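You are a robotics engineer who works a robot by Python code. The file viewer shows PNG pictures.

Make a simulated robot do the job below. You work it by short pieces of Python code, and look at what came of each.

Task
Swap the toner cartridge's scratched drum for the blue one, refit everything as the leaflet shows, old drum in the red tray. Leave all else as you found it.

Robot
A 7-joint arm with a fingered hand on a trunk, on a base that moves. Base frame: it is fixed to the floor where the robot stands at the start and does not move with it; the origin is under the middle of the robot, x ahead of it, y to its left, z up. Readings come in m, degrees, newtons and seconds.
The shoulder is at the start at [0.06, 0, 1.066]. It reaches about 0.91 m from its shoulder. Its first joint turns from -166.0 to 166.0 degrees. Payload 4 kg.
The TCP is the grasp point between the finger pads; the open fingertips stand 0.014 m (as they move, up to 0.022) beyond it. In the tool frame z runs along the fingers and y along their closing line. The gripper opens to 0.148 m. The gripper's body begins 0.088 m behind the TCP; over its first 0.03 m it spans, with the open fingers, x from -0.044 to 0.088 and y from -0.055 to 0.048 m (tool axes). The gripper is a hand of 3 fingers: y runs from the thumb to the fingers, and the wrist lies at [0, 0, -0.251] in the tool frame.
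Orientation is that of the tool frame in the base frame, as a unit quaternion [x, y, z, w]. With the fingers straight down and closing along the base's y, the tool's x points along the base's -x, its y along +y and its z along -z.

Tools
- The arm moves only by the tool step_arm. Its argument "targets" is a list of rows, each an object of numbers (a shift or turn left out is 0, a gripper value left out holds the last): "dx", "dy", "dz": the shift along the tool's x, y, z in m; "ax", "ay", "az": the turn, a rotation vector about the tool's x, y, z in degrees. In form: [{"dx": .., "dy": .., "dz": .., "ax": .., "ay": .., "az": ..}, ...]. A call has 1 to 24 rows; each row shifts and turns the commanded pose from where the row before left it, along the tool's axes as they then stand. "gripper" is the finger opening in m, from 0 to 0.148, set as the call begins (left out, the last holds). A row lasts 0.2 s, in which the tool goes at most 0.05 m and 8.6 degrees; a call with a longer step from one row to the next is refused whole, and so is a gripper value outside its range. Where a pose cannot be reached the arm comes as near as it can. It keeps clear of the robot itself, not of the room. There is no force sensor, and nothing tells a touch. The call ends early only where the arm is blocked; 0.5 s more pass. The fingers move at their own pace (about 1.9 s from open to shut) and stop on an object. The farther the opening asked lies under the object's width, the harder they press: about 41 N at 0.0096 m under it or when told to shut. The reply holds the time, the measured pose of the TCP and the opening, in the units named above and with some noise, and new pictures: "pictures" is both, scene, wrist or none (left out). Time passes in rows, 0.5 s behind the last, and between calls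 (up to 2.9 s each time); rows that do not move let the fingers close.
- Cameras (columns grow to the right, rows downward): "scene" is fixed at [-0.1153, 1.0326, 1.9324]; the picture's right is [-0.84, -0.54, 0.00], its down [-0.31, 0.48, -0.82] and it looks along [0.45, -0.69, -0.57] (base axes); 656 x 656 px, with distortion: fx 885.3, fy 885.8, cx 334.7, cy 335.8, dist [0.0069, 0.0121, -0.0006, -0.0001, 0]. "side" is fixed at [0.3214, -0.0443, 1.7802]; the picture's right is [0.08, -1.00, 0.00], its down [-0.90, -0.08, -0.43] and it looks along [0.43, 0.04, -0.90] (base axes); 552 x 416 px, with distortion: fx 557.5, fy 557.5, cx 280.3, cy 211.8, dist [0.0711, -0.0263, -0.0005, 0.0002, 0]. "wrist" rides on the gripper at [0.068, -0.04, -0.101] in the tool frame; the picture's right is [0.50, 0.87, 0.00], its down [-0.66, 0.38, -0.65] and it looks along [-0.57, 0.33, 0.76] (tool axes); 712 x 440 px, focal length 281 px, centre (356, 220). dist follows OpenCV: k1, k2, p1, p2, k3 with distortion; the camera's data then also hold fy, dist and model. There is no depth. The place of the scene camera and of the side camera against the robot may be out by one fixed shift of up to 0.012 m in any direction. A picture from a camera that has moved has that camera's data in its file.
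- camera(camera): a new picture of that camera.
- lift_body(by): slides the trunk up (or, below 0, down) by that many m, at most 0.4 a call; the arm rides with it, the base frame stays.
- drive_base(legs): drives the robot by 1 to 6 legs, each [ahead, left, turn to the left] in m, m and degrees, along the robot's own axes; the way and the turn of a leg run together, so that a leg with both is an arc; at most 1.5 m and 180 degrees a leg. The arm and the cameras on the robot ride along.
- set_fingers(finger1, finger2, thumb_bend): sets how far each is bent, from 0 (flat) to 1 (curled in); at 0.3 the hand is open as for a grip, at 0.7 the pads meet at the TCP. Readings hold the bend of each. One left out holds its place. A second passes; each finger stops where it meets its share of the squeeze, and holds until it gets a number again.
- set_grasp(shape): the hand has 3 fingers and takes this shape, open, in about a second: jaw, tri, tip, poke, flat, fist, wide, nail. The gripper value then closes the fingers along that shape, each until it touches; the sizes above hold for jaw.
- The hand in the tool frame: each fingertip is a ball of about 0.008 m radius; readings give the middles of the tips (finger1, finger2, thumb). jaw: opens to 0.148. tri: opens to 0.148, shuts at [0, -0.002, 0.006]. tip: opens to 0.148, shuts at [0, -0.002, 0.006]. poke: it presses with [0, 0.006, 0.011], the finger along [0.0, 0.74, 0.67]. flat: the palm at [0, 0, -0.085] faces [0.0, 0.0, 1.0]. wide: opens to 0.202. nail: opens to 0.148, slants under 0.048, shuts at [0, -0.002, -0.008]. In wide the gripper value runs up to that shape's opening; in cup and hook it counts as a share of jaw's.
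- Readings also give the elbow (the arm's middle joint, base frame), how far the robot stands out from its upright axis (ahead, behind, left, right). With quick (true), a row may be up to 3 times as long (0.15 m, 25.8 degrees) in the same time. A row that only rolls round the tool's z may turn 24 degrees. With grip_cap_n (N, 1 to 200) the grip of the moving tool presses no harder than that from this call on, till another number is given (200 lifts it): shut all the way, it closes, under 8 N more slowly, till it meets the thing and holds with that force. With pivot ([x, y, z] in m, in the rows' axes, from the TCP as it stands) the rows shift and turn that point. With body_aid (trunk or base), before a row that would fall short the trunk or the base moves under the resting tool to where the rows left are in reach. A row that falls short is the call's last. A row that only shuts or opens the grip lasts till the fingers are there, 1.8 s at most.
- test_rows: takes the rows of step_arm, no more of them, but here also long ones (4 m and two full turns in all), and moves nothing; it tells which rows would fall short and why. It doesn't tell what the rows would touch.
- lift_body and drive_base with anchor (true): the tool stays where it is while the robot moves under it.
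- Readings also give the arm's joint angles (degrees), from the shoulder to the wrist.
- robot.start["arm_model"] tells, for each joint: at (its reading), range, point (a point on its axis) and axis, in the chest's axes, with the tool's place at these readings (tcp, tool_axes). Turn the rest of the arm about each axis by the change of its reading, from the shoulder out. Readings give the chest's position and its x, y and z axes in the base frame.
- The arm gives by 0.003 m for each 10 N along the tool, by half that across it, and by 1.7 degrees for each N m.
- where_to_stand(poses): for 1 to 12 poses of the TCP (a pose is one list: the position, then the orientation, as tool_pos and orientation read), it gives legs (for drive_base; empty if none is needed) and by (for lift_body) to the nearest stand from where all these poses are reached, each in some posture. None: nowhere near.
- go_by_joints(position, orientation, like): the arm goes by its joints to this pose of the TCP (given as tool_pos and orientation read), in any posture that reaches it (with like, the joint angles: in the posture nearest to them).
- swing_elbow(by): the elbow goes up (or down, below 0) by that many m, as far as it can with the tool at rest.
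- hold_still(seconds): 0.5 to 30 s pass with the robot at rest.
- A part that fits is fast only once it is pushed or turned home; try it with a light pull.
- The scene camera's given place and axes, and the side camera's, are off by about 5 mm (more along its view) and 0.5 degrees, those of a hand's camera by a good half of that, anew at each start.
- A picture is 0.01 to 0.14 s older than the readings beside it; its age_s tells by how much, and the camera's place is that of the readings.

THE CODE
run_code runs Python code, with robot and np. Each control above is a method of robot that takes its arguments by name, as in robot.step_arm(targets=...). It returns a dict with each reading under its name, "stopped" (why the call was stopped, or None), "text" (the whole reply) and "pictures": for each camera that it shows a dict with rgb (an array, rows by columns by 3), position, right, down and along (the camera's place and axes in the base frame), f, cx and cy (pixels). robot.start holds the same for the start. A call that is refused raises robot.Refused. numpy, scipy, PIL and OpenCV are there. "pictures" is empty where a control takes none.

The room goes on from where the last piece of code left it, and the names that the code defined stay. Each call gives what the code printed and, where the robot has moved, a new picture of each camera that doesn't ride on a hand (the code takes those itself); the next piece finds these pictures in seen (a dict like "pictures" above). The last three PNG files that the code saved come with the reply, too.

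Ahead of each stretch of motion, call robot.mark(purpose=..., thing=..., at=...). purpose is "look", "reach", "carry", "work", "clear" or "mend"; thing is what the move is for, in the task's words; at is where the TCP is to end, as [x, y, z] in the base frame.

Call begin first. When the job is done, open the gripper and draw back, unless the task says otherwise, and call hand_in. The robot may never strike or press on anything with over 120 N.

Request:
begin()

```text
The code runs in /workdir/runs/start0.
t: 0.0
tool_pos: [0.2675, -0.2125, 1.0989]
orientation: [0.0, 1.0, 0.0, 0.0]
opening: 0.1478
shape: jaw
bend: [0.3, 0.3, 0.3]
fingertips: [[0.0713, 0.0408, 0.0059], [-0.0712, 0.0403, 0.0055], [0.0, -0.0817, 0.006]]
joint angles: [29.8, -10.6, -13.8, 116.1, -2.7, 74.2, -132.7]
elbow: [0.0295, 0.0066, 1.4042]
trunk travel left (down, up): [-0.501, 0.089]
robot x, y, heading: [-0.0023, -0.0013, -0.1]
stands out: [0.35, 0.285, 0.33, 0.304]
chest position: [-0.0007, -0.0001, 1.066]
chest axes: [[1.0, 0.0, 0.0], [0.0, 1.0, 0.0], [0.0, 0.0, 1.0]]
at 0 s; pictures: scene, side
```

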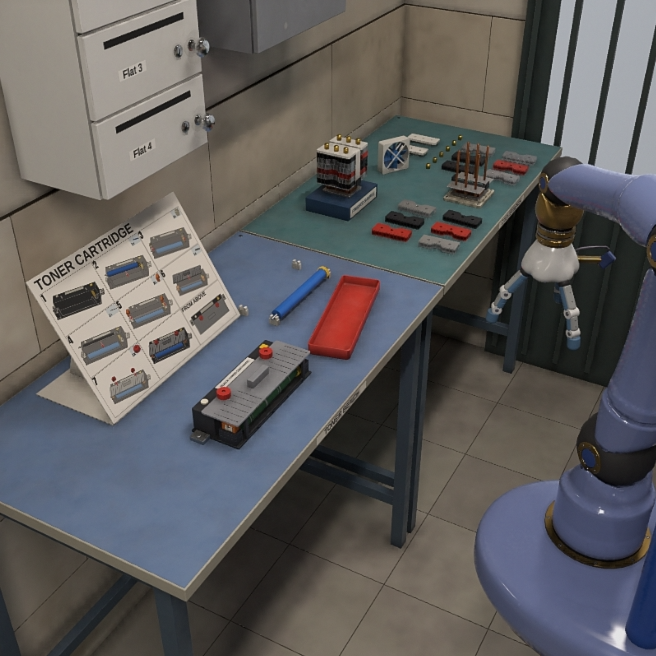

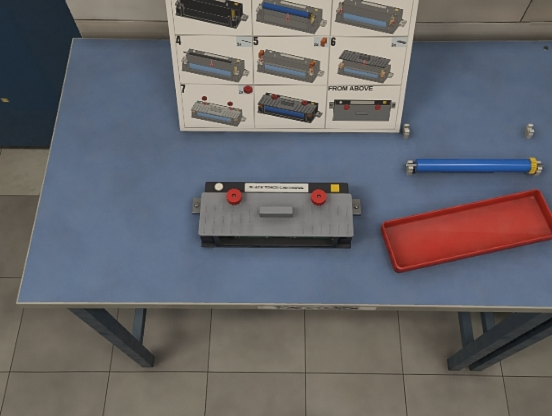

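```python
from PIL import Image
import cv2, os
print(os.getcwd())
print(robot.start.keys())
print(robot.start['arm_model'])
for k,v in robot.start['pictures'].items():
    print(k,{a:b for a,b in v.items() if a!='rgb'}, v['rgb'].shape)
def crop(img,box,s,name):
    im=Image.fromarray(img).crop(box)
    im=im.resize((int(im.width*s),int(im.height*s)),Image.LANCZOS)
    im.save(name)
P0=robot.start['pictures']
crop(P0['scene']['rgb'],(15,180,255,430),4.5,'a.png')
crop(P0['side']['rgb'],(160,0,420,140),5,'b.png')
crop(P0['side']['rgb'],(170,110,552,290),4,'c.png')
```

```text
/workdir/runs/start0
dict_keys(['stopped', 'text', 't', 'tool_pos', 'orientation', 'opening', 'shape', 'bend', 'fingertips', 'joint angles', 'elbow', 'trunk travel left (down, up)', 'robot x, y, heading', 'stands out', 'chest position', 'chest axes', 'pictures', 'arm_model'])
{'at': [29.8, -10.6, -13.81, 116.14, -2.65, 74.18, -132.67], 'range': [[-164.0, 164.0], [-84.0, 118.0], [-147.0, 147.0], [2.0, 147.0], [-164.0, 164.0], [-115.0, 115.0], [-172.0, 172.0]], 'point': [[0.06, 0.0, -0.1617], [0.06, 0.0, 0.0002], [0.0439, 0.0092, 0.0995], [0.0322, 0.0058, 0.3376], [0.1116, -0.0696, 0.3444], [0.2672, -0.213, 0.2845], [0.2671, -0.2131, 0.2145]], 'axis': [[0.0, 0.0, -1.0], [0.497, 0.8677, 0.0], [-0.1595, 0.0914, 0.983], [0.6863, 0.726, 0.0439], [0.7073, -0.6521, -0.2728], [0.6777, 0.7353, -0.0006], [-0.0006, -0.0003, -1.0]], 'slides': [False, False, False, False, False, False, False], 'tcp': [0.267, -0.2131, 0.0338], 'tool_axes': [[-1.0, 0.0, 0.0006], [0.0, 1.0, -0.0003], [-0.0006, -0.0003, -1.0]]}
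scene {'position': array([-0.1153,  1.0326,  1.9324]), 'right': array([-0.8396, -0.5431,  0.    ]), 'down': array([-0.3099,  0.4791, -0.8213]), 'along': array([ 0.4461, -0.6896, -0.5706]), 'f': 885.3, 'cx': 334.7, 'cy': 335.8, 'fy': 885.8, 'dist': array([ 0.0069,  0.0121, -0.0006, -0.0001,  0.    ]), 'model': 'radial', 'age_s': 0.091} (656, 656, 3)
wrist {'position': array([ 0.1984, -0.2531,  1.2013]), 'right': array([-4.995e-01,  8.663e-01,  3.000e-04]), 'down': array([0.6564, 0.3783, 0.6528]), 'along': array([ 0.5653,  0.3263, -0.7575]), 'f': 280.7, 'cx': 356.0, 'cy': 220.0, 'age_s': 0.051} (440, 712, 3)
side {'position': array([ 0.3214, -0.0443,  1.7802]), 'right': array([ 0.0838, -0.9965,  0.    ]), 'down': array([-0.899 , -0.0756, -0.4313]), 'along': array([ 0.4298,  0.0362, -0.9022]), 'f': 557.5, 'cx': 280.3, 'cy': 211.8, 'fy': 557.5, 'dist': array([ 0.0711, -0.0263, -0.0005,  0.0002,  0.    ]), 'model': 'radial', 'age_s': 0.076} (416, 552, 3)
at 0 s; pictures: a.png, b.png, c.png
```

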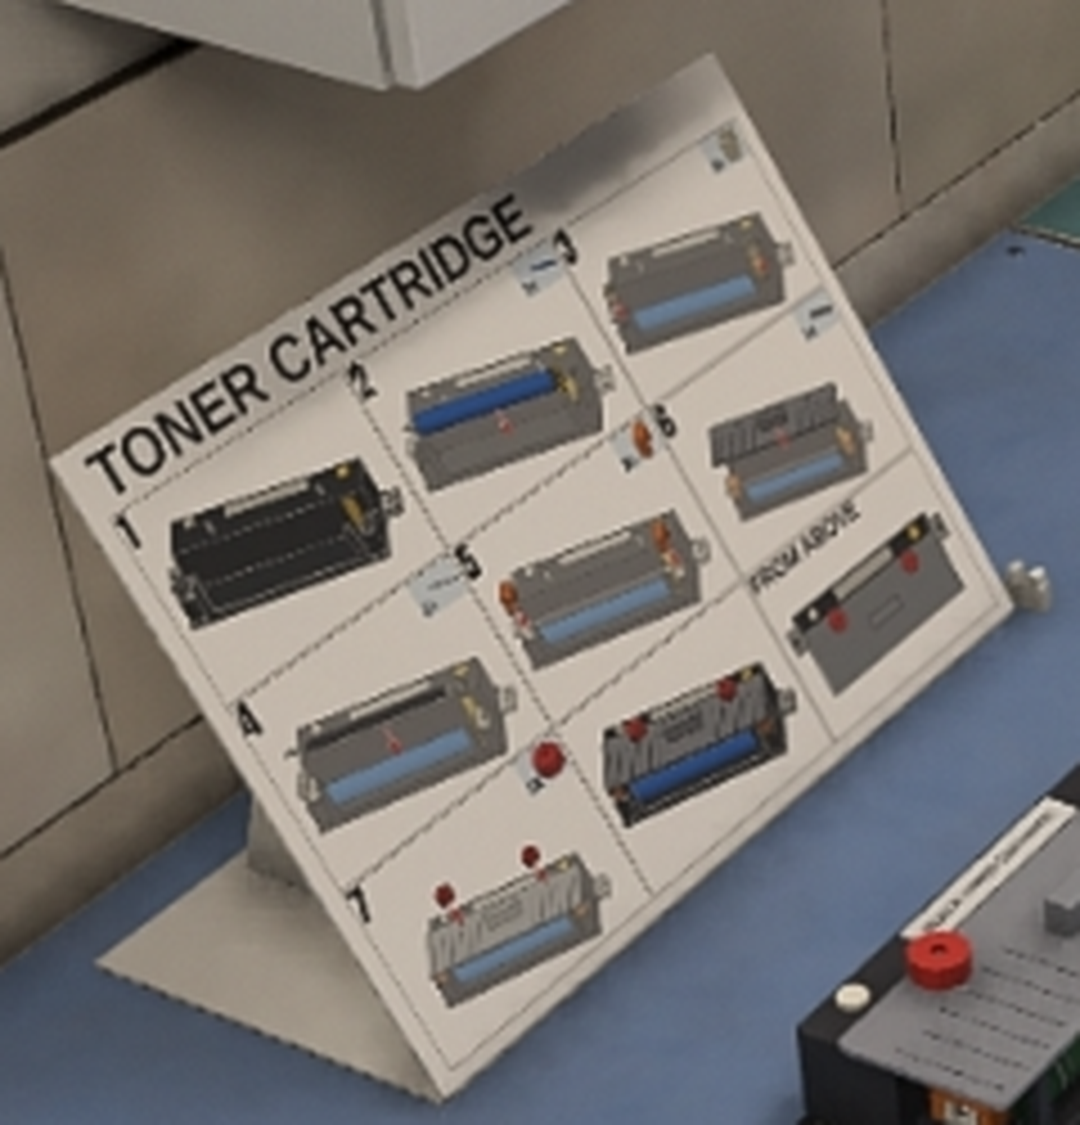

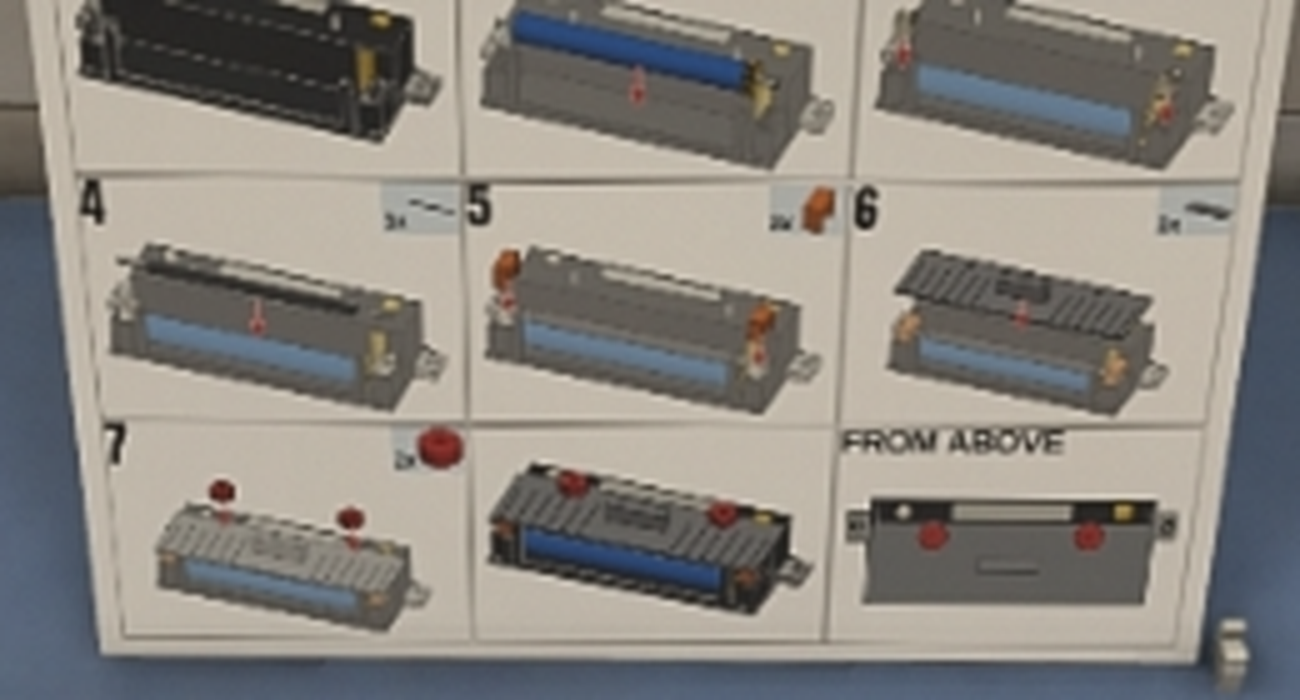

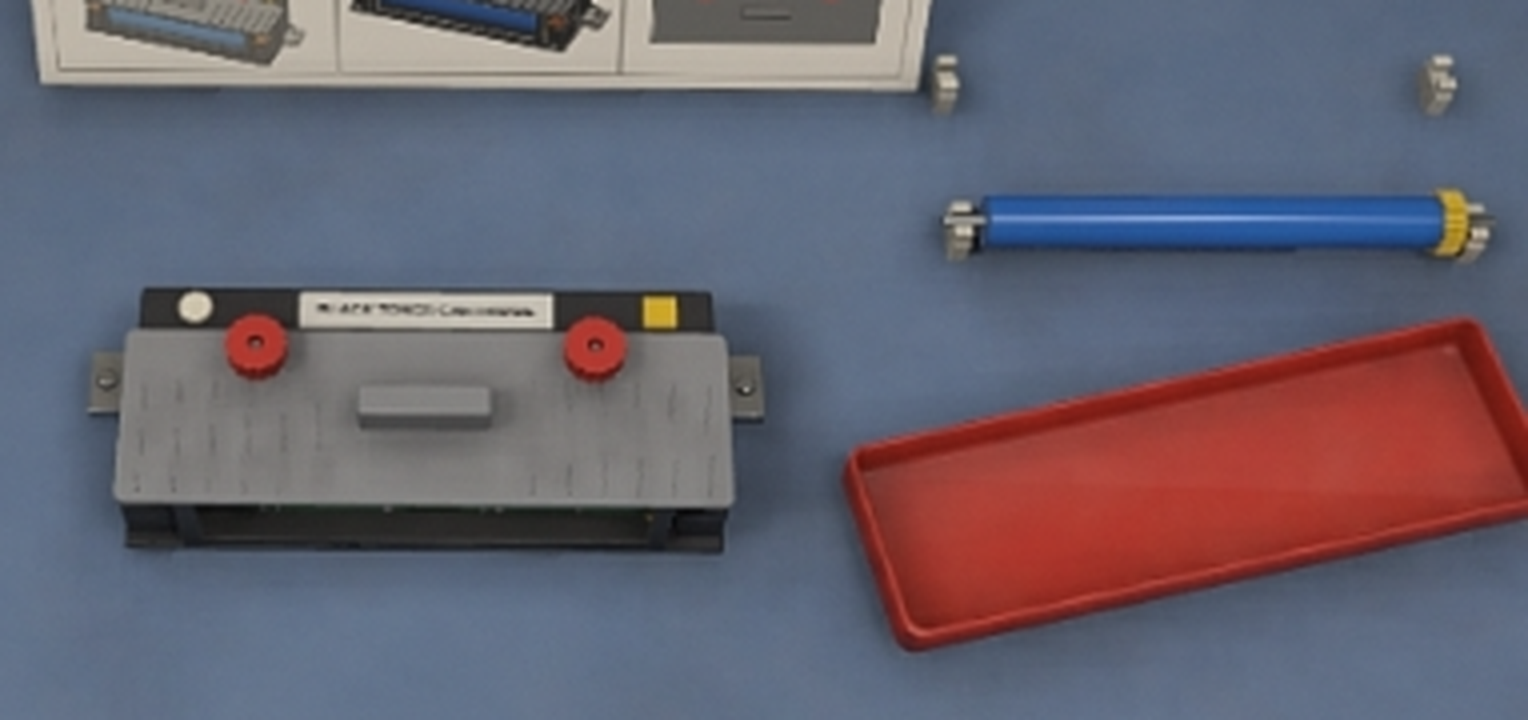

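```python
def grab(cam,n=8):
    acc=[];
    for i in range(n):
        r=robot.camera(camera=cam)
        p=r['pictures'][cam]
        acc.append(p['rgb'].astype(float))
    q=dict(p); q['rgb']=np.clip(np.mean(acc,0),0,255).astype(np.uint8)
    q['r']=r
    return q
S0=grab('scene',12); D0=grab('side',12); W0=grab('wrist',4)
print(W0['r']['text'])
crop(W0['rgb'],(0,0,712,440),2,'a.png')
crop(S0['rgb'],(180,250,400,460),5.5,'b.png')
crop(D0['rgb'],(160,0,420,140),6,'c.png')
```

```text
taken
at 0 s; pictures: a.png, b.png, c.png
```

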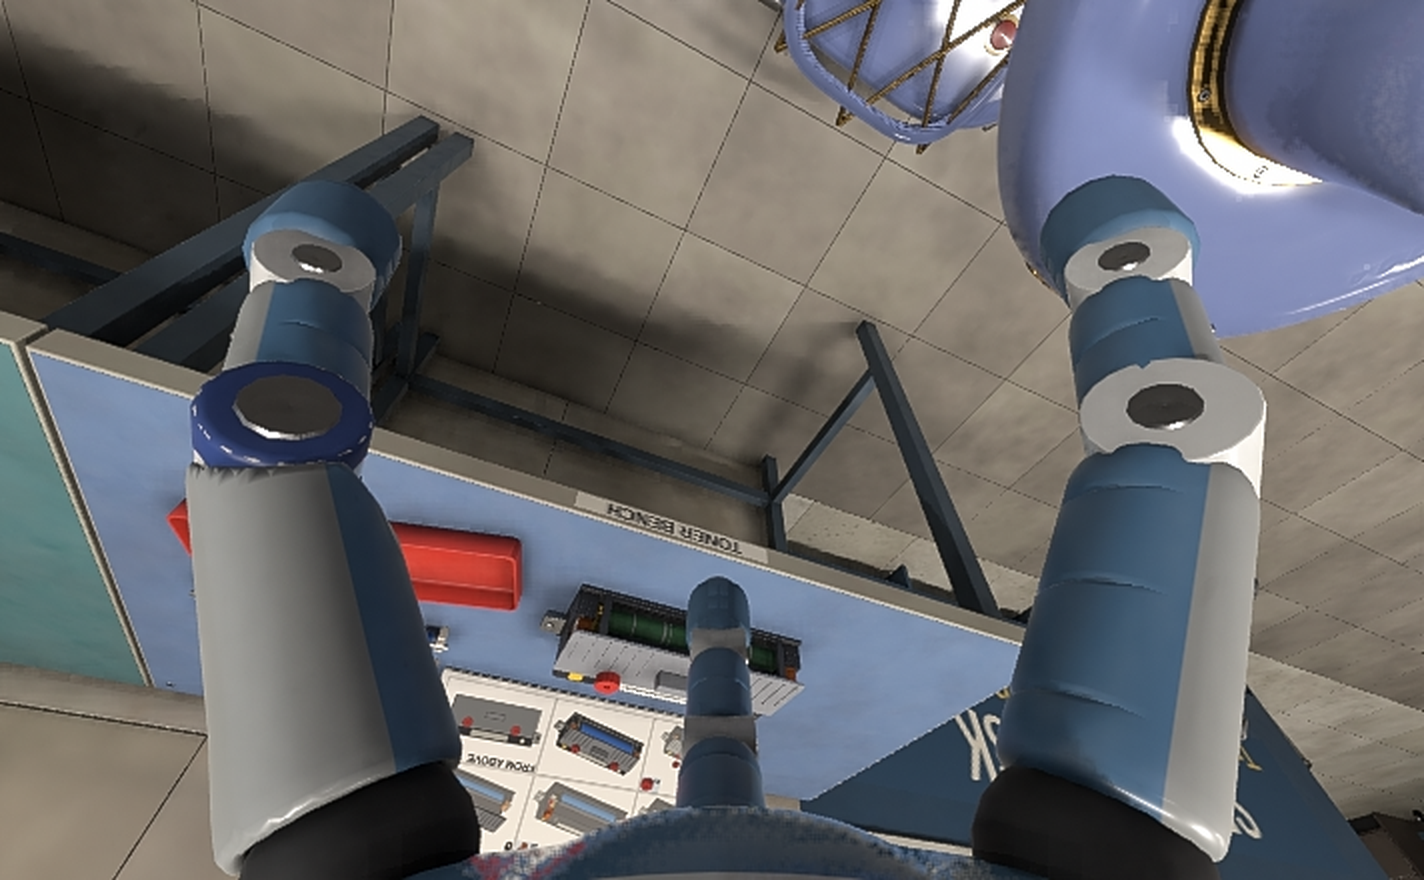

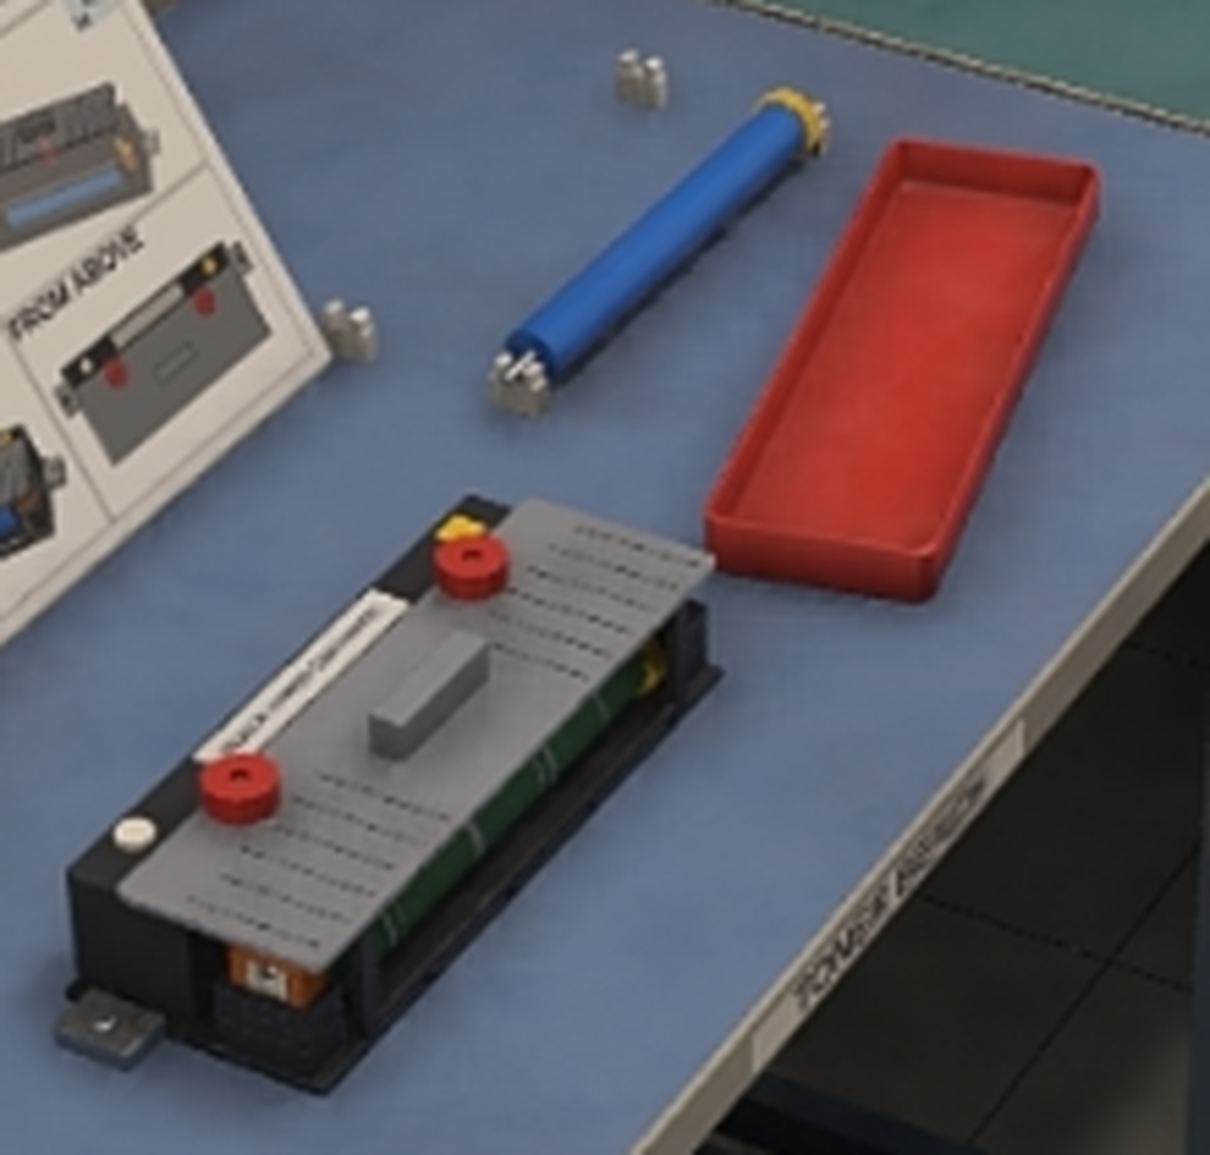

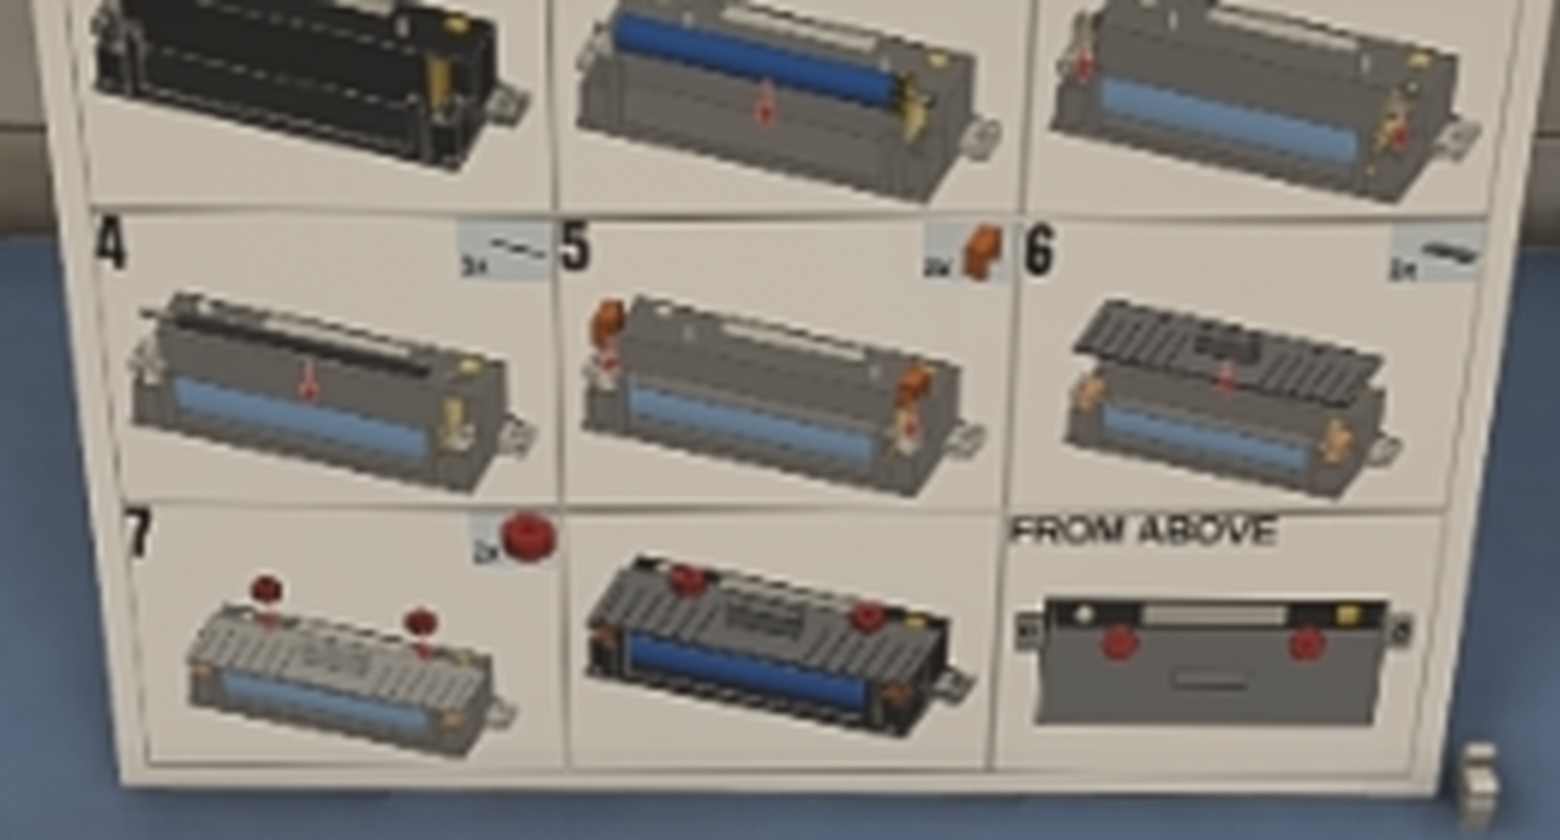

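```python
from scipy.spatial.transform import Rotation as Rot
from scipy.optimize import least_squares
def camR(p):
    R=np.array([p['right'],p['down'],p['along']],float)
    U,_,Vt=np.linalg.svd(R); return U@Vt
def Kof(p): return np.array([[p['f'],0,p['cx']],[0,p.get('fy',p['f']),p['cy']],[0,0,1.]])
def dof(p): return np.array(p.get('dist',np.zeros(5)),float)
def proj(p,X):
    X=np.atleast_2d(np.array(X,float)); Xc=(X-p['position'])@camR(p).T
    uv,_=cv2.projectPoints(Xc,np.zeros(3),np.zeros(3),Kof(p),dof(p))
    return uv.reshape(-1,2)
def ray(p,uv):
    n=cv2.undistortPoints(np.array([[uv]],float),Kof(p),dof(p)).ravel()
    d=camR(p).T@np.array([n[0],n[1],1.]); return d/np.linalg.norm(d)
def onz(p,uv,z):
    d=ray(p,uv); return p['position']+d*(z-p['position'][2])/d[2]
def tri(obs):
    A=np.zeros((3,3));b=np.zeros(3)
    for p,uv in obs:
        d=ray(p,uv);M=np.eye(3)-np.outer(d,d);A+=M;b+=M@p['position']
    X=np.linalg.solve(A,b)
    return X,[np.round(proj(p,X)[0]-uv,1) for p,uv in obs]
np.set_printoptions(precision=4,suppress=True,linewidth=150)
def sc(x,y): return (180+x/5.5-0.5,250+y/5.5-0.5)
def sd(x,y): return (170+x/4-0.5,110+y/4-0.5)
pts={'nutL':(sc(240,775),sd(256,343)),'nutR':(sc(472,555),sd(596,345)),'white':(sc(134,830),sd(195,306)),'yellow':(sc(462,527),sd(660,311)),
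'covFL':(sc(320,968),sd(116,500)),'covFR':(sc(716,562),sd(735,505)),'covBL':(sc(118,888),sd(127,331)),'covBR':(sc(530,498),sd(726,336)),
'screwL':(sc(106,1022),sd(107,379)),'baseFL':(sc(327,1090),sd(125,548)),'baseFR':(sc(723,675),sd(724,552)),
'trayFL':(sc(935,555),sd(905,642)),'trayBL':(sc(708,517),sd(850,455)),'trayBR':(sc(897,142),sd(1472,320)),
'hFL':(sc(397,727),sd(359,416)),'hBR':(sc(465,628),sd(490,388)),
'axleL':(sc(512,375),sd(945,220)),'rest2L':(sc(350,308),sd(946,72)),'rest2R':(sc(641,58),sd(1440,70))}
for k,(a,b) in pts.items(): print(k,*tri([(S0,a),(D0,b)]))
```

```text
nutL [0.7516 0.0724 0.9245] [array([-1. , -0.6]), array([0.2, 1.2])]
nutR [ 0.7643 -0.0737  0.9216] [array([-1. , -0.5]), array([0.3, 1.2])]
white [0.7734 0.1029 0.9123] [array([-1.1, -0.6]), array([0.3, 1.3])]
yellow [ 0.7906 -0.1015  0.9073] [array([-1.1, -0.6]), array([0.3, 1.4])]
covFL [0.6789 0.124  0.9112] [array([-1.2, -0.6]), array([0.3, 1.3])]
covFR [ 0.7025 -0.1373  0.9038] [array([-0.8, -0.3]), array([0.2, 0.9])]
covBL [0.7574 0.1304 0.9139] [array([-1.2, -0.7]), array([0.3, 1.5])]
covBR [ 0.7813 -0.131   0.9062] [array([-1. , -0.5]), array([0.3, 1.3])]
screwL [0.7555 0.1452 0.8679] [array([-1.3, -0.8]), array([0.3, 1.5])]
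baseFL [0.6775 0.1266 0.8613] [array([-0.9, -0.5]), array([0.2, 1. ])]
baseFR [ 0.7015 -0.1386  0.8524] [array([-0.9, -0.4]), array([0.3, 1. ])]
trayFL [ 0.6565 -0.2134  0.8787] [array([-0.7, -0.3]), array([0.2, 0.8])]
trayBL [ 0.7426 -0.1902  0.8769] [array([-0.7, -0.3]), array([0.2, 0.9])]
trayBR [ 0.8375 -0.4711  0.8687] [array([-0.8, -0.4]), array([0.3, 1. ])]
hFL [0.721  0.0249 0.926 ] [array([-0.5, -0.3]), array([0.1, 0.6])]
hBR [ 0.7354 -0.03    0.9287] [array([-1.4, -0.8]), array([0.4, 1.7])]
axleL [ 0.8679 -0.2345  0.8721] [array([-1.3, -0.8]), array([0.3, 1.7])]
rest2L [ 0.9484 -0.2349  0.8752] [array([-1.3, -0.9]), array([0.3, 1.7])]
rest2R [ 0.9709 -0.47    0.8697] [array([-1.3, -0.8]), array([0.3, 1.8])]
at 0 s; pictures: none, as the robot has not moved
```

```python
for nm,uv in dict(FL=(188,591),FR=(443,287),BR=(240,231),BL=(0,405)).items(): print(nm,onz(S0,uv,0.85))
for nm,uv in dict(FL=(18,303),FR=(551,309),BL=(72,39),BR=(551,42),leafL=(180,131),leafR=(400,133)).items(): print(nm,onz(D0,uv,0.85))
for nm,uv in dict(leg1=(398,546),leg2=(412,530)).items(): print(nm,onz(S0,uv,0.0))
for nm,uv in dict(legL=(148,366),legR=(455,369),legR2=(478,366)).items(): print(nm,onz(D0,uv,0.0))
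# leaflet corners
def sa(x,y): return (15+x/4.5-.5,180+y/4.5-.5)
LB=onz(S0,sa(443,1100),0.853); RB=onz(S0,sa(1012,608),0.853)
print(LB,RB)
u=(RB-LB);Wd=np.linalg.norm(u);u/=Wd
n=np.cross([0,0,1],u); print(u,n,Wd)
def res(x):
    v=n*np.cos(x[0])+np.array([0,0,1])*np.sin(x[0])
    return np.r_[proj(S0,LB+v*x[1])[0]-sa(52,457),proj(S0,RB+v*x[1])[0]-sa(710,55)]
o=least_squares(res,[0.8,0.3]);print(np.degrees(o.x[0]),o.x[1],o.fun)
v=n*np.cos(o.x[0])+np.array([0,0,1])*np.sin(o.x[0]);Hh=o.x[1]
print(LB+v*Hh,RB+v*Hh)
def rect(p,O,U,V,w,h,name=None):
    g=np.mgrid[0:h,0:w]
    X=O+(g[1][...,None]+.5)/w*U+(g[0][...,None]+.5)/h*V
    uv=proj(p,X.reshape(-1,3)).reshape(h,w,2).astype(np.float32)
    im=cv2.remap(p['rgb'],uv[...,0],uv[...,1],cv2.INTER_CUBIC)
    if name: Image.fromarray(im).save(name)
    return im
_=rect(S0,LB+v*Hh,u*Wd,-v*Hh,1500,int(1500*Hh/Wd),'a.png')
```

```text
FL [0.5497 0.4135 0.85  ]
FR [ 0.6273 -0.5794  0.85  ]
BR [ 1.1935 -0.5406  0.85  ]
BL [1.1447 0.2702 0.85  ]
FL [0.5569 0.4208 0.85  ]
FR [ 0.622  -0.4757  0.85  ]
BL [1.1343 0.4701 0.85  ]
BR [ 1.2088 -0.5439  0.85  ]
leafL [0.9245 0.2057 0.85  ]
leafR [ 0.956  -0.2279  0.85  ]
leg1 [ 0.6736 -0.5193  0.    ]
leg2 [ 0.6694 -0.5943  0.    ]
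legL [0.6065 0.3917 0.    ]
legR [ 0.6784 -0.5555  0.    ]
legR2 [ 0.6941 -0.626   0.    ]
[0.9197 0.1954 0.853 ] [ 0.9502 -0.2263  0.853 ]
[ 0.0723 -0.9974  0.    ] [ 0.9974  0.0723 -0.    ] 0.4228264170387553
60.74519572811658 0.3044453154402884 [-0.4662  1.1323  0.4015 -1.1899]
[1.0681 0.2062 1.1186] [ 1.0986 -0.2156  1.1186]
at 0 s; pictures: a.png
```

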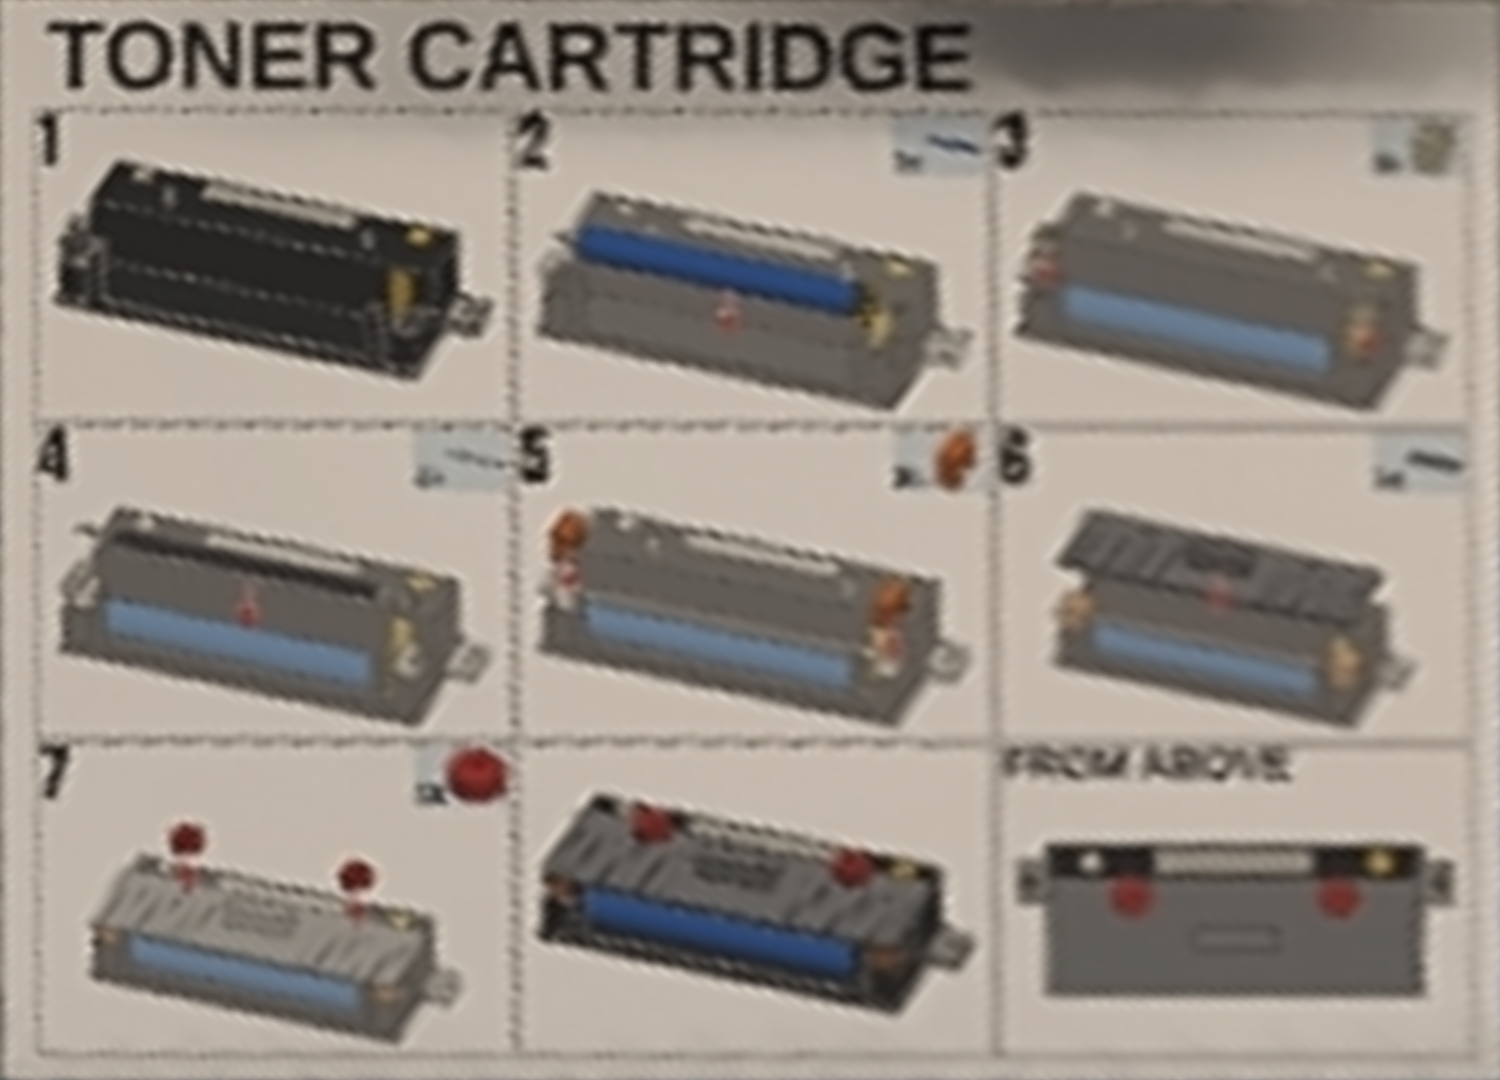

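```python
AM=robot.start['arm_model']
q0=np.array(AM['at']);JP=np.array(AM['point']);JA=np.array(AM['axis']);JA/=np.linalg.norm(JA,axis=1)[:,None]
RNG=np.array(AM['range'])
def fk(q):
    R=np.eye(3);t=np.zeros(3);pts=[]
    for i in range(7):
        pts.append(R@JP[i]+t)
        Ri=Rot.from_rotvec(JA[i]*np.radians(q[i]-q0[i])).as_matrix()
        t=t+R@(JP[i]-Ri@JP[i]);R=R@Ri
    return R@np.array(AM['tcp'])+t, R@np.array(AM['tool_axes']).T, np.array(pts)
print(fk(q0))
im=S0['rgb'].copy()
im=cv2.resize(im,None,fx=2,fy=2,interpolation=cv2.INTER_CUBIC)
def poly(im,p,X,col,s=2,off=(0,0),closed=True,th=1):
    uv=(proj(p,X)+.5-np.array(off))*s-.5
    cv2.polylines(im,[np.round(uv*16).astype(np.int32)],closed,col,th,cv2.LINE_AA,4)
th=np.linspace(0,2*np.pi,60)
for z,r in [(0.83,0.1),(0.83,0.2),(0.05,0.33),(0.25,0.33)]:
    poly(im,S0,np.c_[r*np.cos(th),r*np.sin(th),z+0*th],(255,255,0))
Image.fromarray(im).save('a.png')
def Rz(psi): return Rot.from_euler('z',psi,degrees=True).as_matrix()
R0=Rot.from_quat([0,1,0,0]).as_matrix()
def Rt(psi): return Rz(psi)@R0
def pose7(p,psi): return list(map(float,p))+list(map(float,Rot.from_matrix(Rt(psi)).as_quat()))
print(robot.where_to_stand(poses=[pose7(p,-85.6) for p in [(0.96,-0.35,0.875),(0.96,-0.35,0.96),(0.72,0.28,0.87),(0.71,0.12,0.9),(0.71,-0.12,0.9),(0.745,-0.345,0.88)]])['text'])
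```

```text
(array([ 0.267 , -0.2131,  0.0338]), array([[-1.    ,  0.    , -0.0006],
       [ 0.    ,  1.    , -0.0003],
       [ 0.0006, -0.0003, -1.    ]]), array([[ 0.06  ,  0.    , -0.1617],
       [ 0.06  ,  0.    ,  0.0002],
       [ 0.0439,  0.0092,  0.0995],
       [ 0.0322,  0.0058,  0.3376],
       [ 0.1116, -0.0696,  0.3444],
       [ 0.2672, -0.213 ,  0.2845],
       [ 0.2671, -0.2131,  0.2145]]))
legs: [[0.45, -0.15, 0.0]]
by: -0.1
at 0 s; pictures: scene, side, a.png
```

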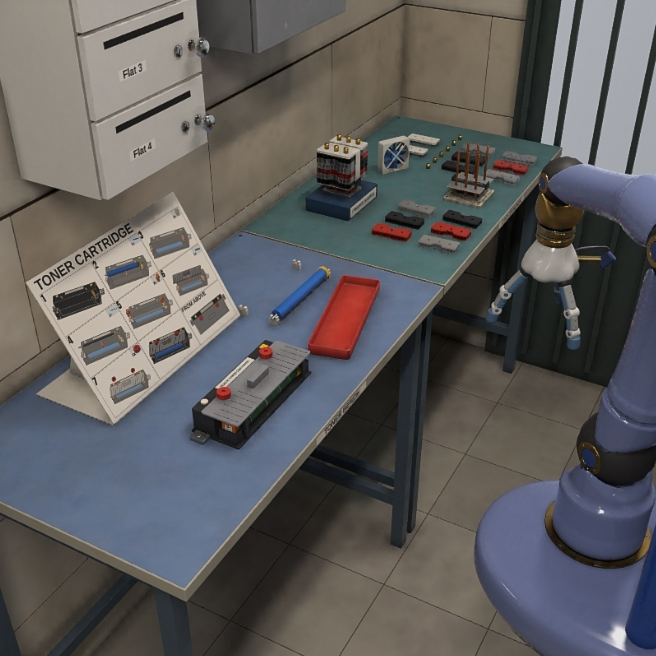

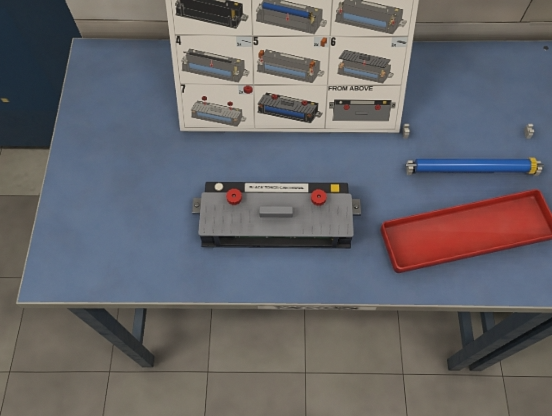

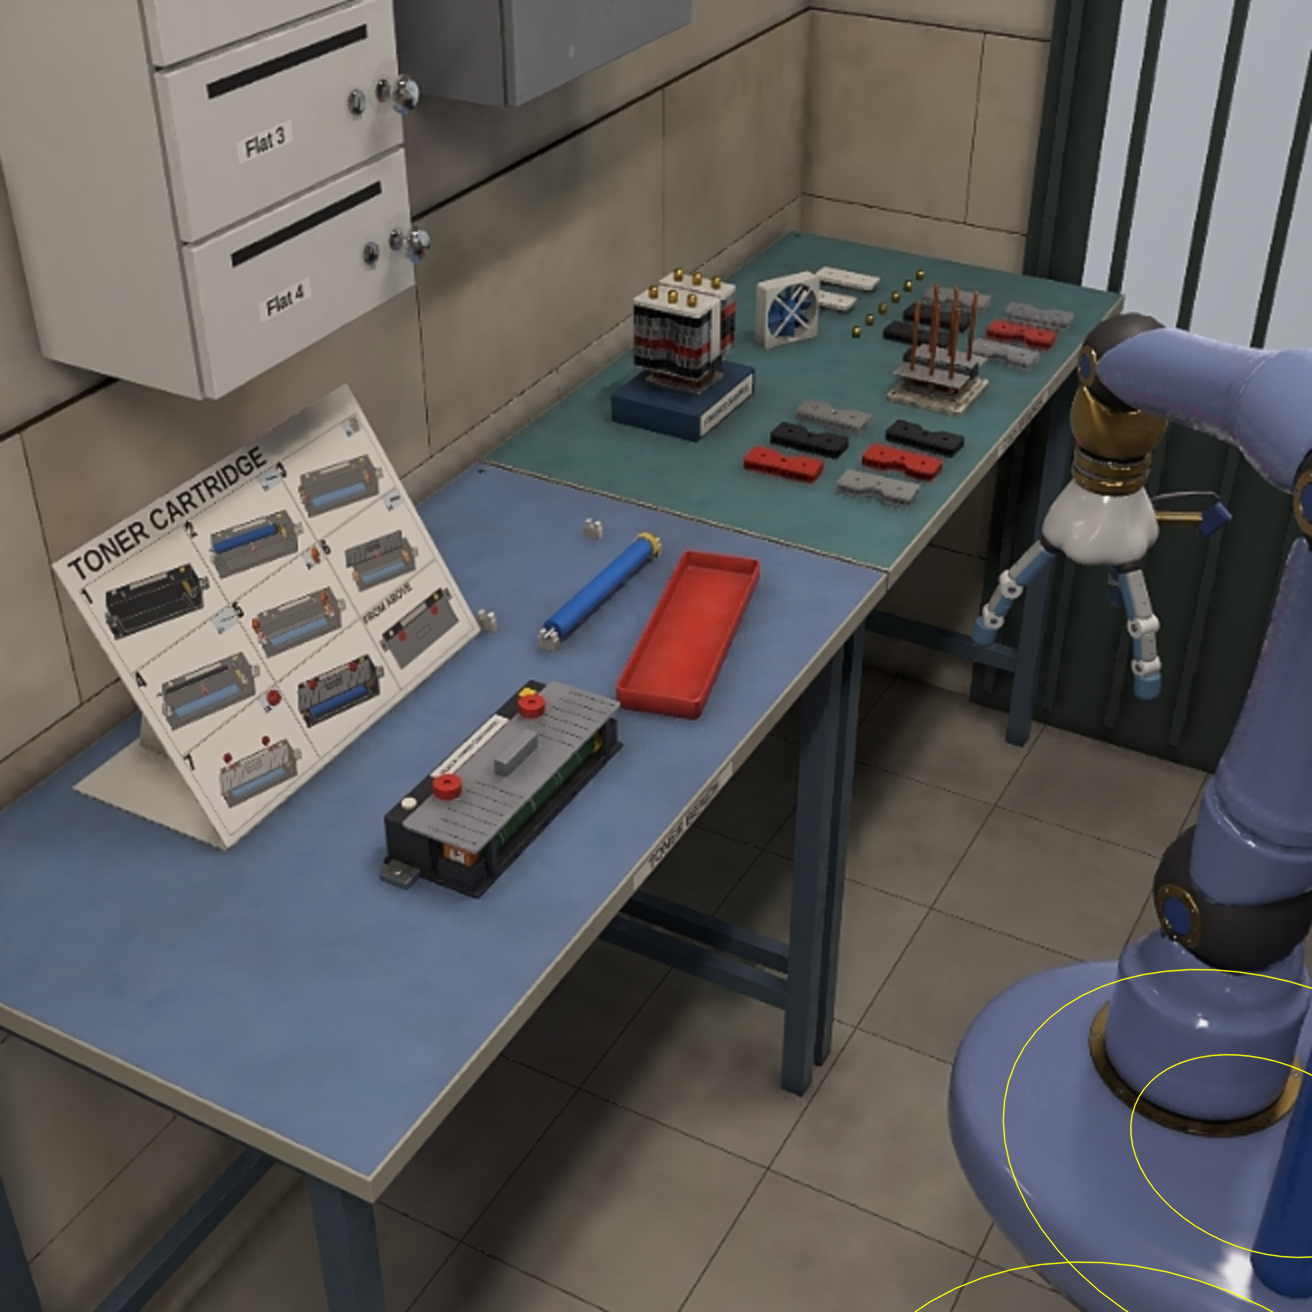

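```python
sp=[(950,1100),(965,1040),(1000,995),(1060,965),(1110,962),(960,1170),(1000,1235),(1060,1312)]
wp=[(1013,0),(998,120),(1005,200),(1040,280),(1225,335),(1320,318),(1424,280)]
for z in (0.75,0.8,0.85,0.9):
    print(z)
    print(np.array([onz(S0,np.array(a)/2,z)[:2] for a in sp]).T)
    print(np.array([onz(W0,np.array(a)/2,z)[:2] for a in wp]).T)
print(proj(S0,W0['position'])*2, proj(S0,[0.06,0,0.904])*2,proj(S0,[0.06,0,1.066])*2)
crop(S0['rgb'],(470,140,656,370),5,'a.png')
```

```text
0.75
[[ 0.2507  0.2698  0.2667  0.2354  0.1973  0.2109  0.1561  0.088 ]
 [ 0.0183 -0.0529 -0.1219 -0.189  -0.2185  0.0827  0.1246  0.1651]]
[[ 0.1213  0.1731  0.2089  0.2397  0.1913  0.139   0.0763]
 [-0.0773 -0.0325  0.0154  0.0935  0.2843  0.3404  0.3771]]
0.8
[[ 0.2353  0.2536  0.2505  0.2206  0.1841  0.1971  0.1446  0.0794]
 [ 0.0612 -0.007  -0.0731 -0.1374 -0.1656  0.1229  0.163   0.2018]]
[[ 0.1298  0.1759  0.2077  0.2352  0.1921  0.1456  0.0898]
 [-0.0968 -0.057  -0.0143  0.0551  0.2248  0.2746  0.3073]]
0.85
[[ 0.2198  0.2373  0.2344  0.2057  0.1708  0.1833  0.1332  0.0708]
 [ 0.1041  0.0389 -0.0243 -0.0857 -0.1127  0.163   0.2014  0.2385]]
[[ 0.1384  0.1787  0.2066  0.2306  0.1929  0.1522  0.1033]
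 [-0.1163 -0.0814 -0.0441  0.0167  0.1652  0.2089  0.2375]]
0.9
[[ 0.2043  0.221   0.2182  0.1909  0.1576  0.1696  0.1217  0.0622]
 [ 0.147   0.0848  0.0245 -0.0341 -0.0598  0.2032  0.2398  0.2752]]
[[ 0.1469  0.1815  0.2054  0.226   0.1936  0.1588  0.1169]
 [-0.1357 -0.1058 -0.0738 -0.0217  0.1057  0.1431  0.1677]]
[[1203.2462  533.0385]] [[1201.7333 1052.0433]] [[1240.003   895.7904]]
at 0 s; pictures: a.png
```

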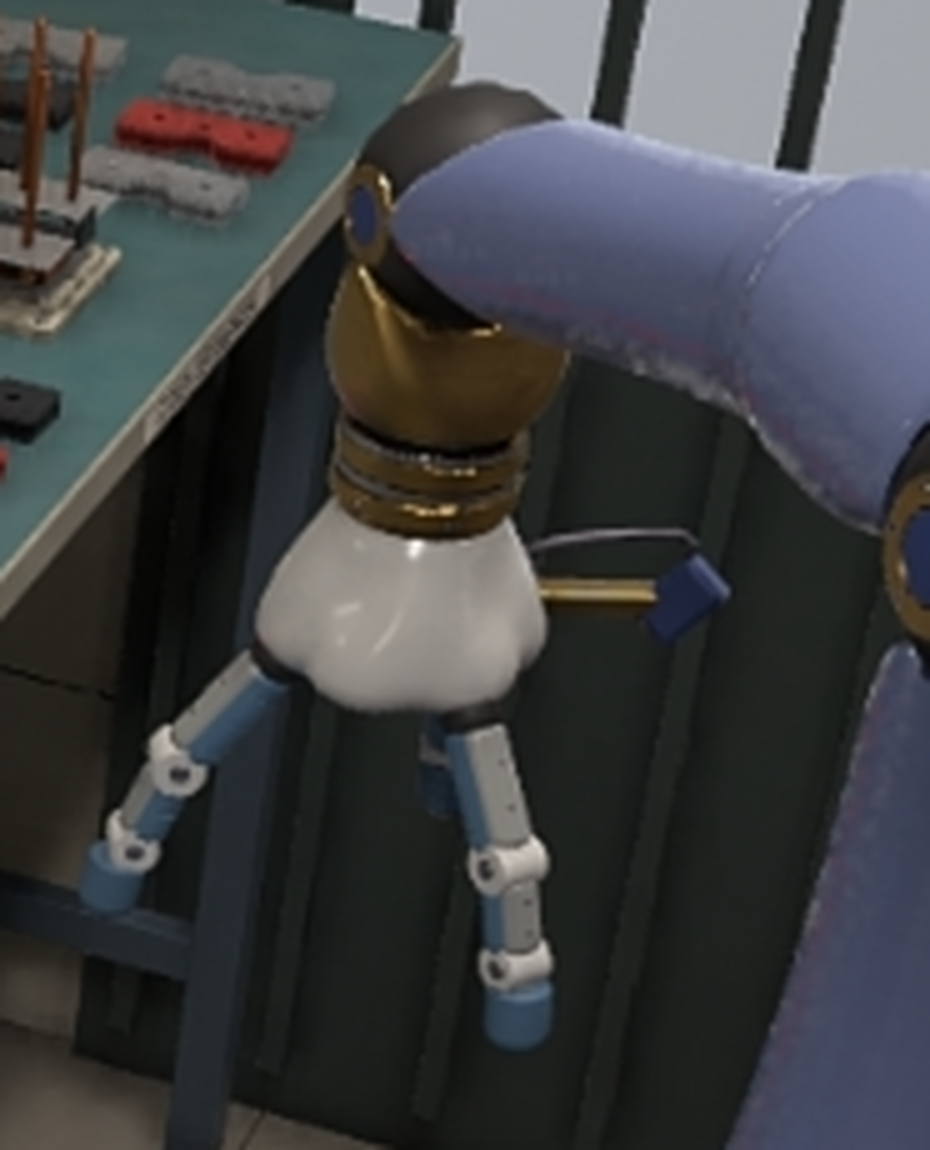

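```python
robot.mark(purpose="reach",thing="right red nut on the cartridge cover",at=[0.764,-0.074,0.917])
r=robot.drive_base(legs=[[0.315,-0.18,0]])
print(r['text'])
W1=grab('wrist',3)
crop(W1['rgb'],(0,0,712,440),2,'a.png')
```

```text
t: 2.9
tool_pos: [0.5821, -0.3926, 1.1001]
orientation: [-0.001, 1.0, 0.0, 0.0]
opening: 0.1478
shape: jaw
bend: [0.3, 0.3, 0.3]
fingertips: [[0.0713, 0.0408, 0.0059], [-0.0712, 0.0403, 0.0055], [0.0, -0.0817, 0.006]]
joint angles: [29.8, -10.6, -13.8, 116.1, -2.6, 74.2, -132.7]
elbow: [0.347, -0.1716, 1.4034]
trunk travel left (down, up): [-0.501, 0.089]
robot x, y, heading: [0.3124, -0.1837, 0.5]
stands out: [0.35, 0.345, 0.33, 0.318]
chest position: [0.3153, -0.1787, 1.0668]
chest axes: [[1.0, 0.0031, -0.0002], [-0.0031, 1.0, 0.0], [0.0002, 0.0, 1.0]]
at 3 s; pictures: scene, side, a.png
```

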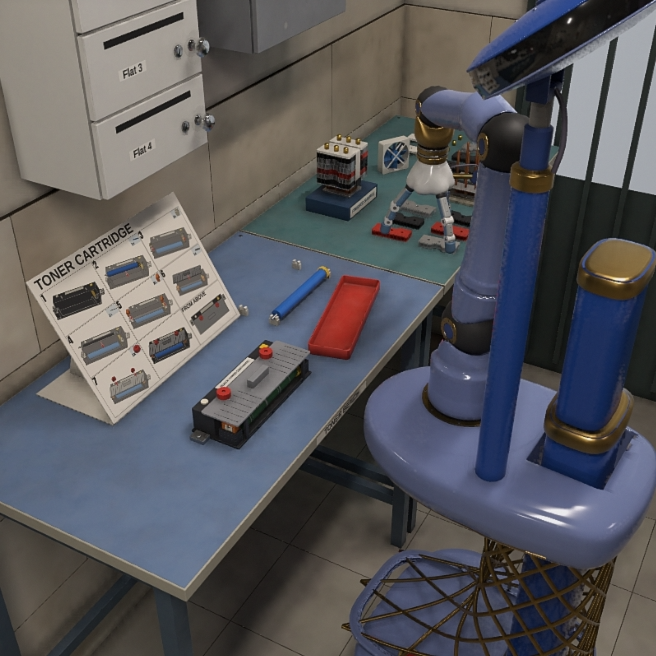

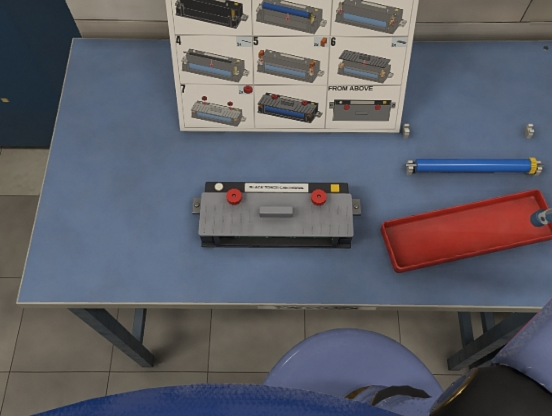

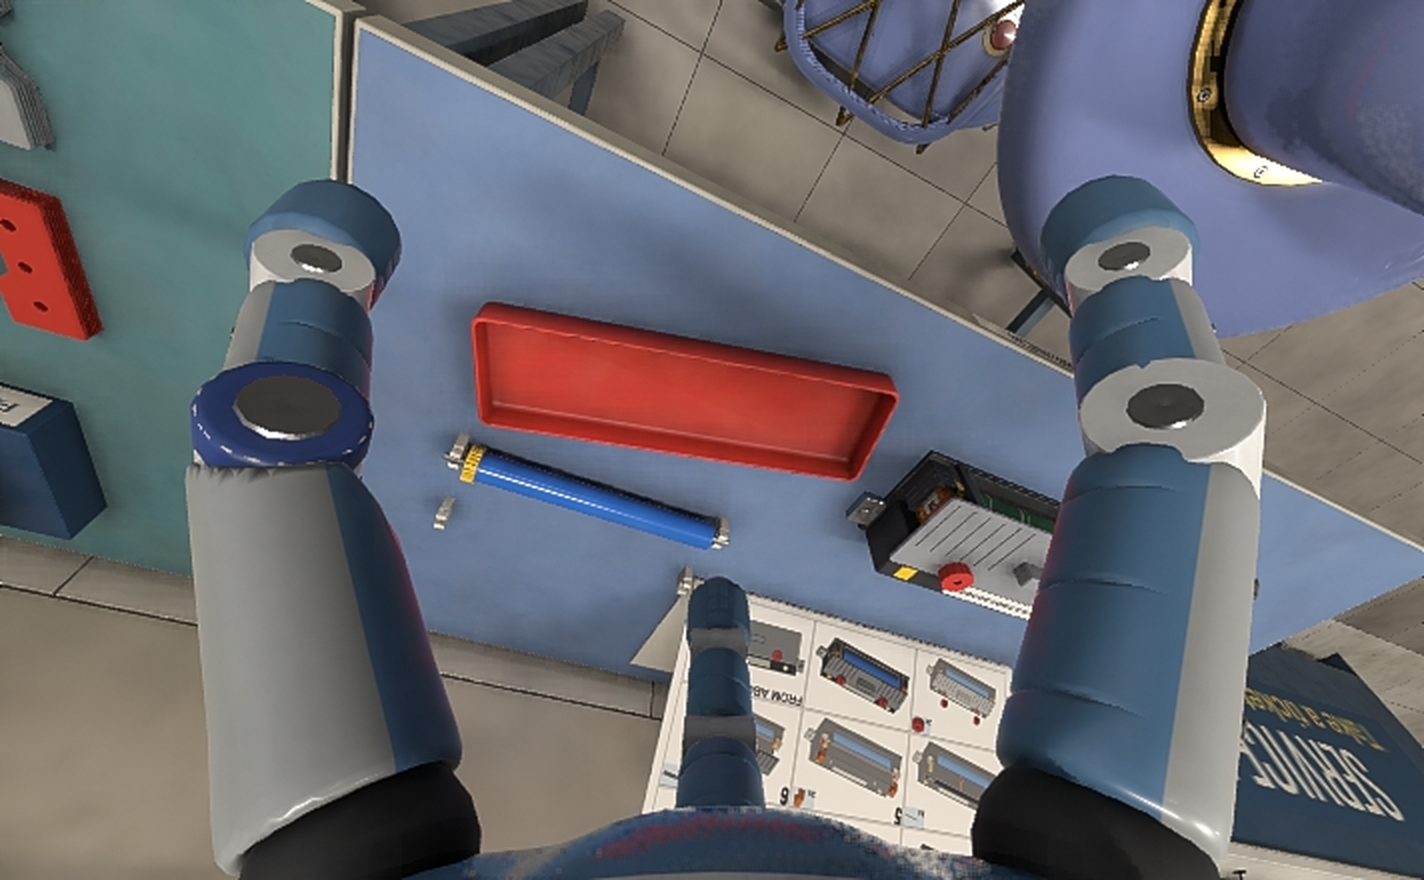

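```python
for i in range(4):
    rr=robot.camera(camera='wrist'); p=rr['pictures']['wrist']; print(list(rr.keys()),p['position'],p['right'],p['along'])
print(r['tool_pos'],r['orientation'])
p=robot.start['pictures']['wrist']
Rs=Rot.from_quat(robot.start['orientation']).as_matrix()
print(Rs.T@(p['position']-robot.start['tool_pos']), camR(p)@Rs)
Rs=Rot.from_quat(r['orientation']).as_matrix()
print(Rs.T@(W1['position']-r['tool_pos']), camR(W1)@Rs)
```

```text
['stopped', 'text', 'taken', 'pictures'] [ 0.5142 -0.4324  1.2018] [-0.5029  0.8643 -0.0006] [ 0.5649  0.3282 -0.7571]
['stopped', 'text', 'taken', 'pictures'] [ 0.5142 -0.4324  1.2018] [-0.5029  0.8643 -0.0006] [ 0.5649  0.3282 -0.7571]
['stopped', 'text', 'taken', 'pictures'] [ 0.5142 -0.4324  1.2018] [-0.5029  0.8643 -0.0006] [ 0.5649  0.3282 -0.7571]
['stopped', 'text', 'taken', 'pictures'] [ 0.5142 -0.4324  1.2018] [-0.5029  0.8643 -0.0006] [ 0.5649  0.3282 -0.7571]
[0.5821, -0.3926, 1.1001] [-0.001, 1.0, 0.0, 0.0]
[ 0.0691 -0.0406 -0.1024] [[ 0.4995  0.8663 -0.0003]
 [-0.6564  0.3783 -0.6528]
 [-0.5654  0.3263  0.7576]]
[ 0.068  -0.0397 -0.1017] [[ 0.5012  0.8653  0.0006]
 [-0.655   0.3798 -0.6533]
 [-0.5655  0.327   0.7571]]
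at 3 s; pictures: none, as the robot has not moved
```

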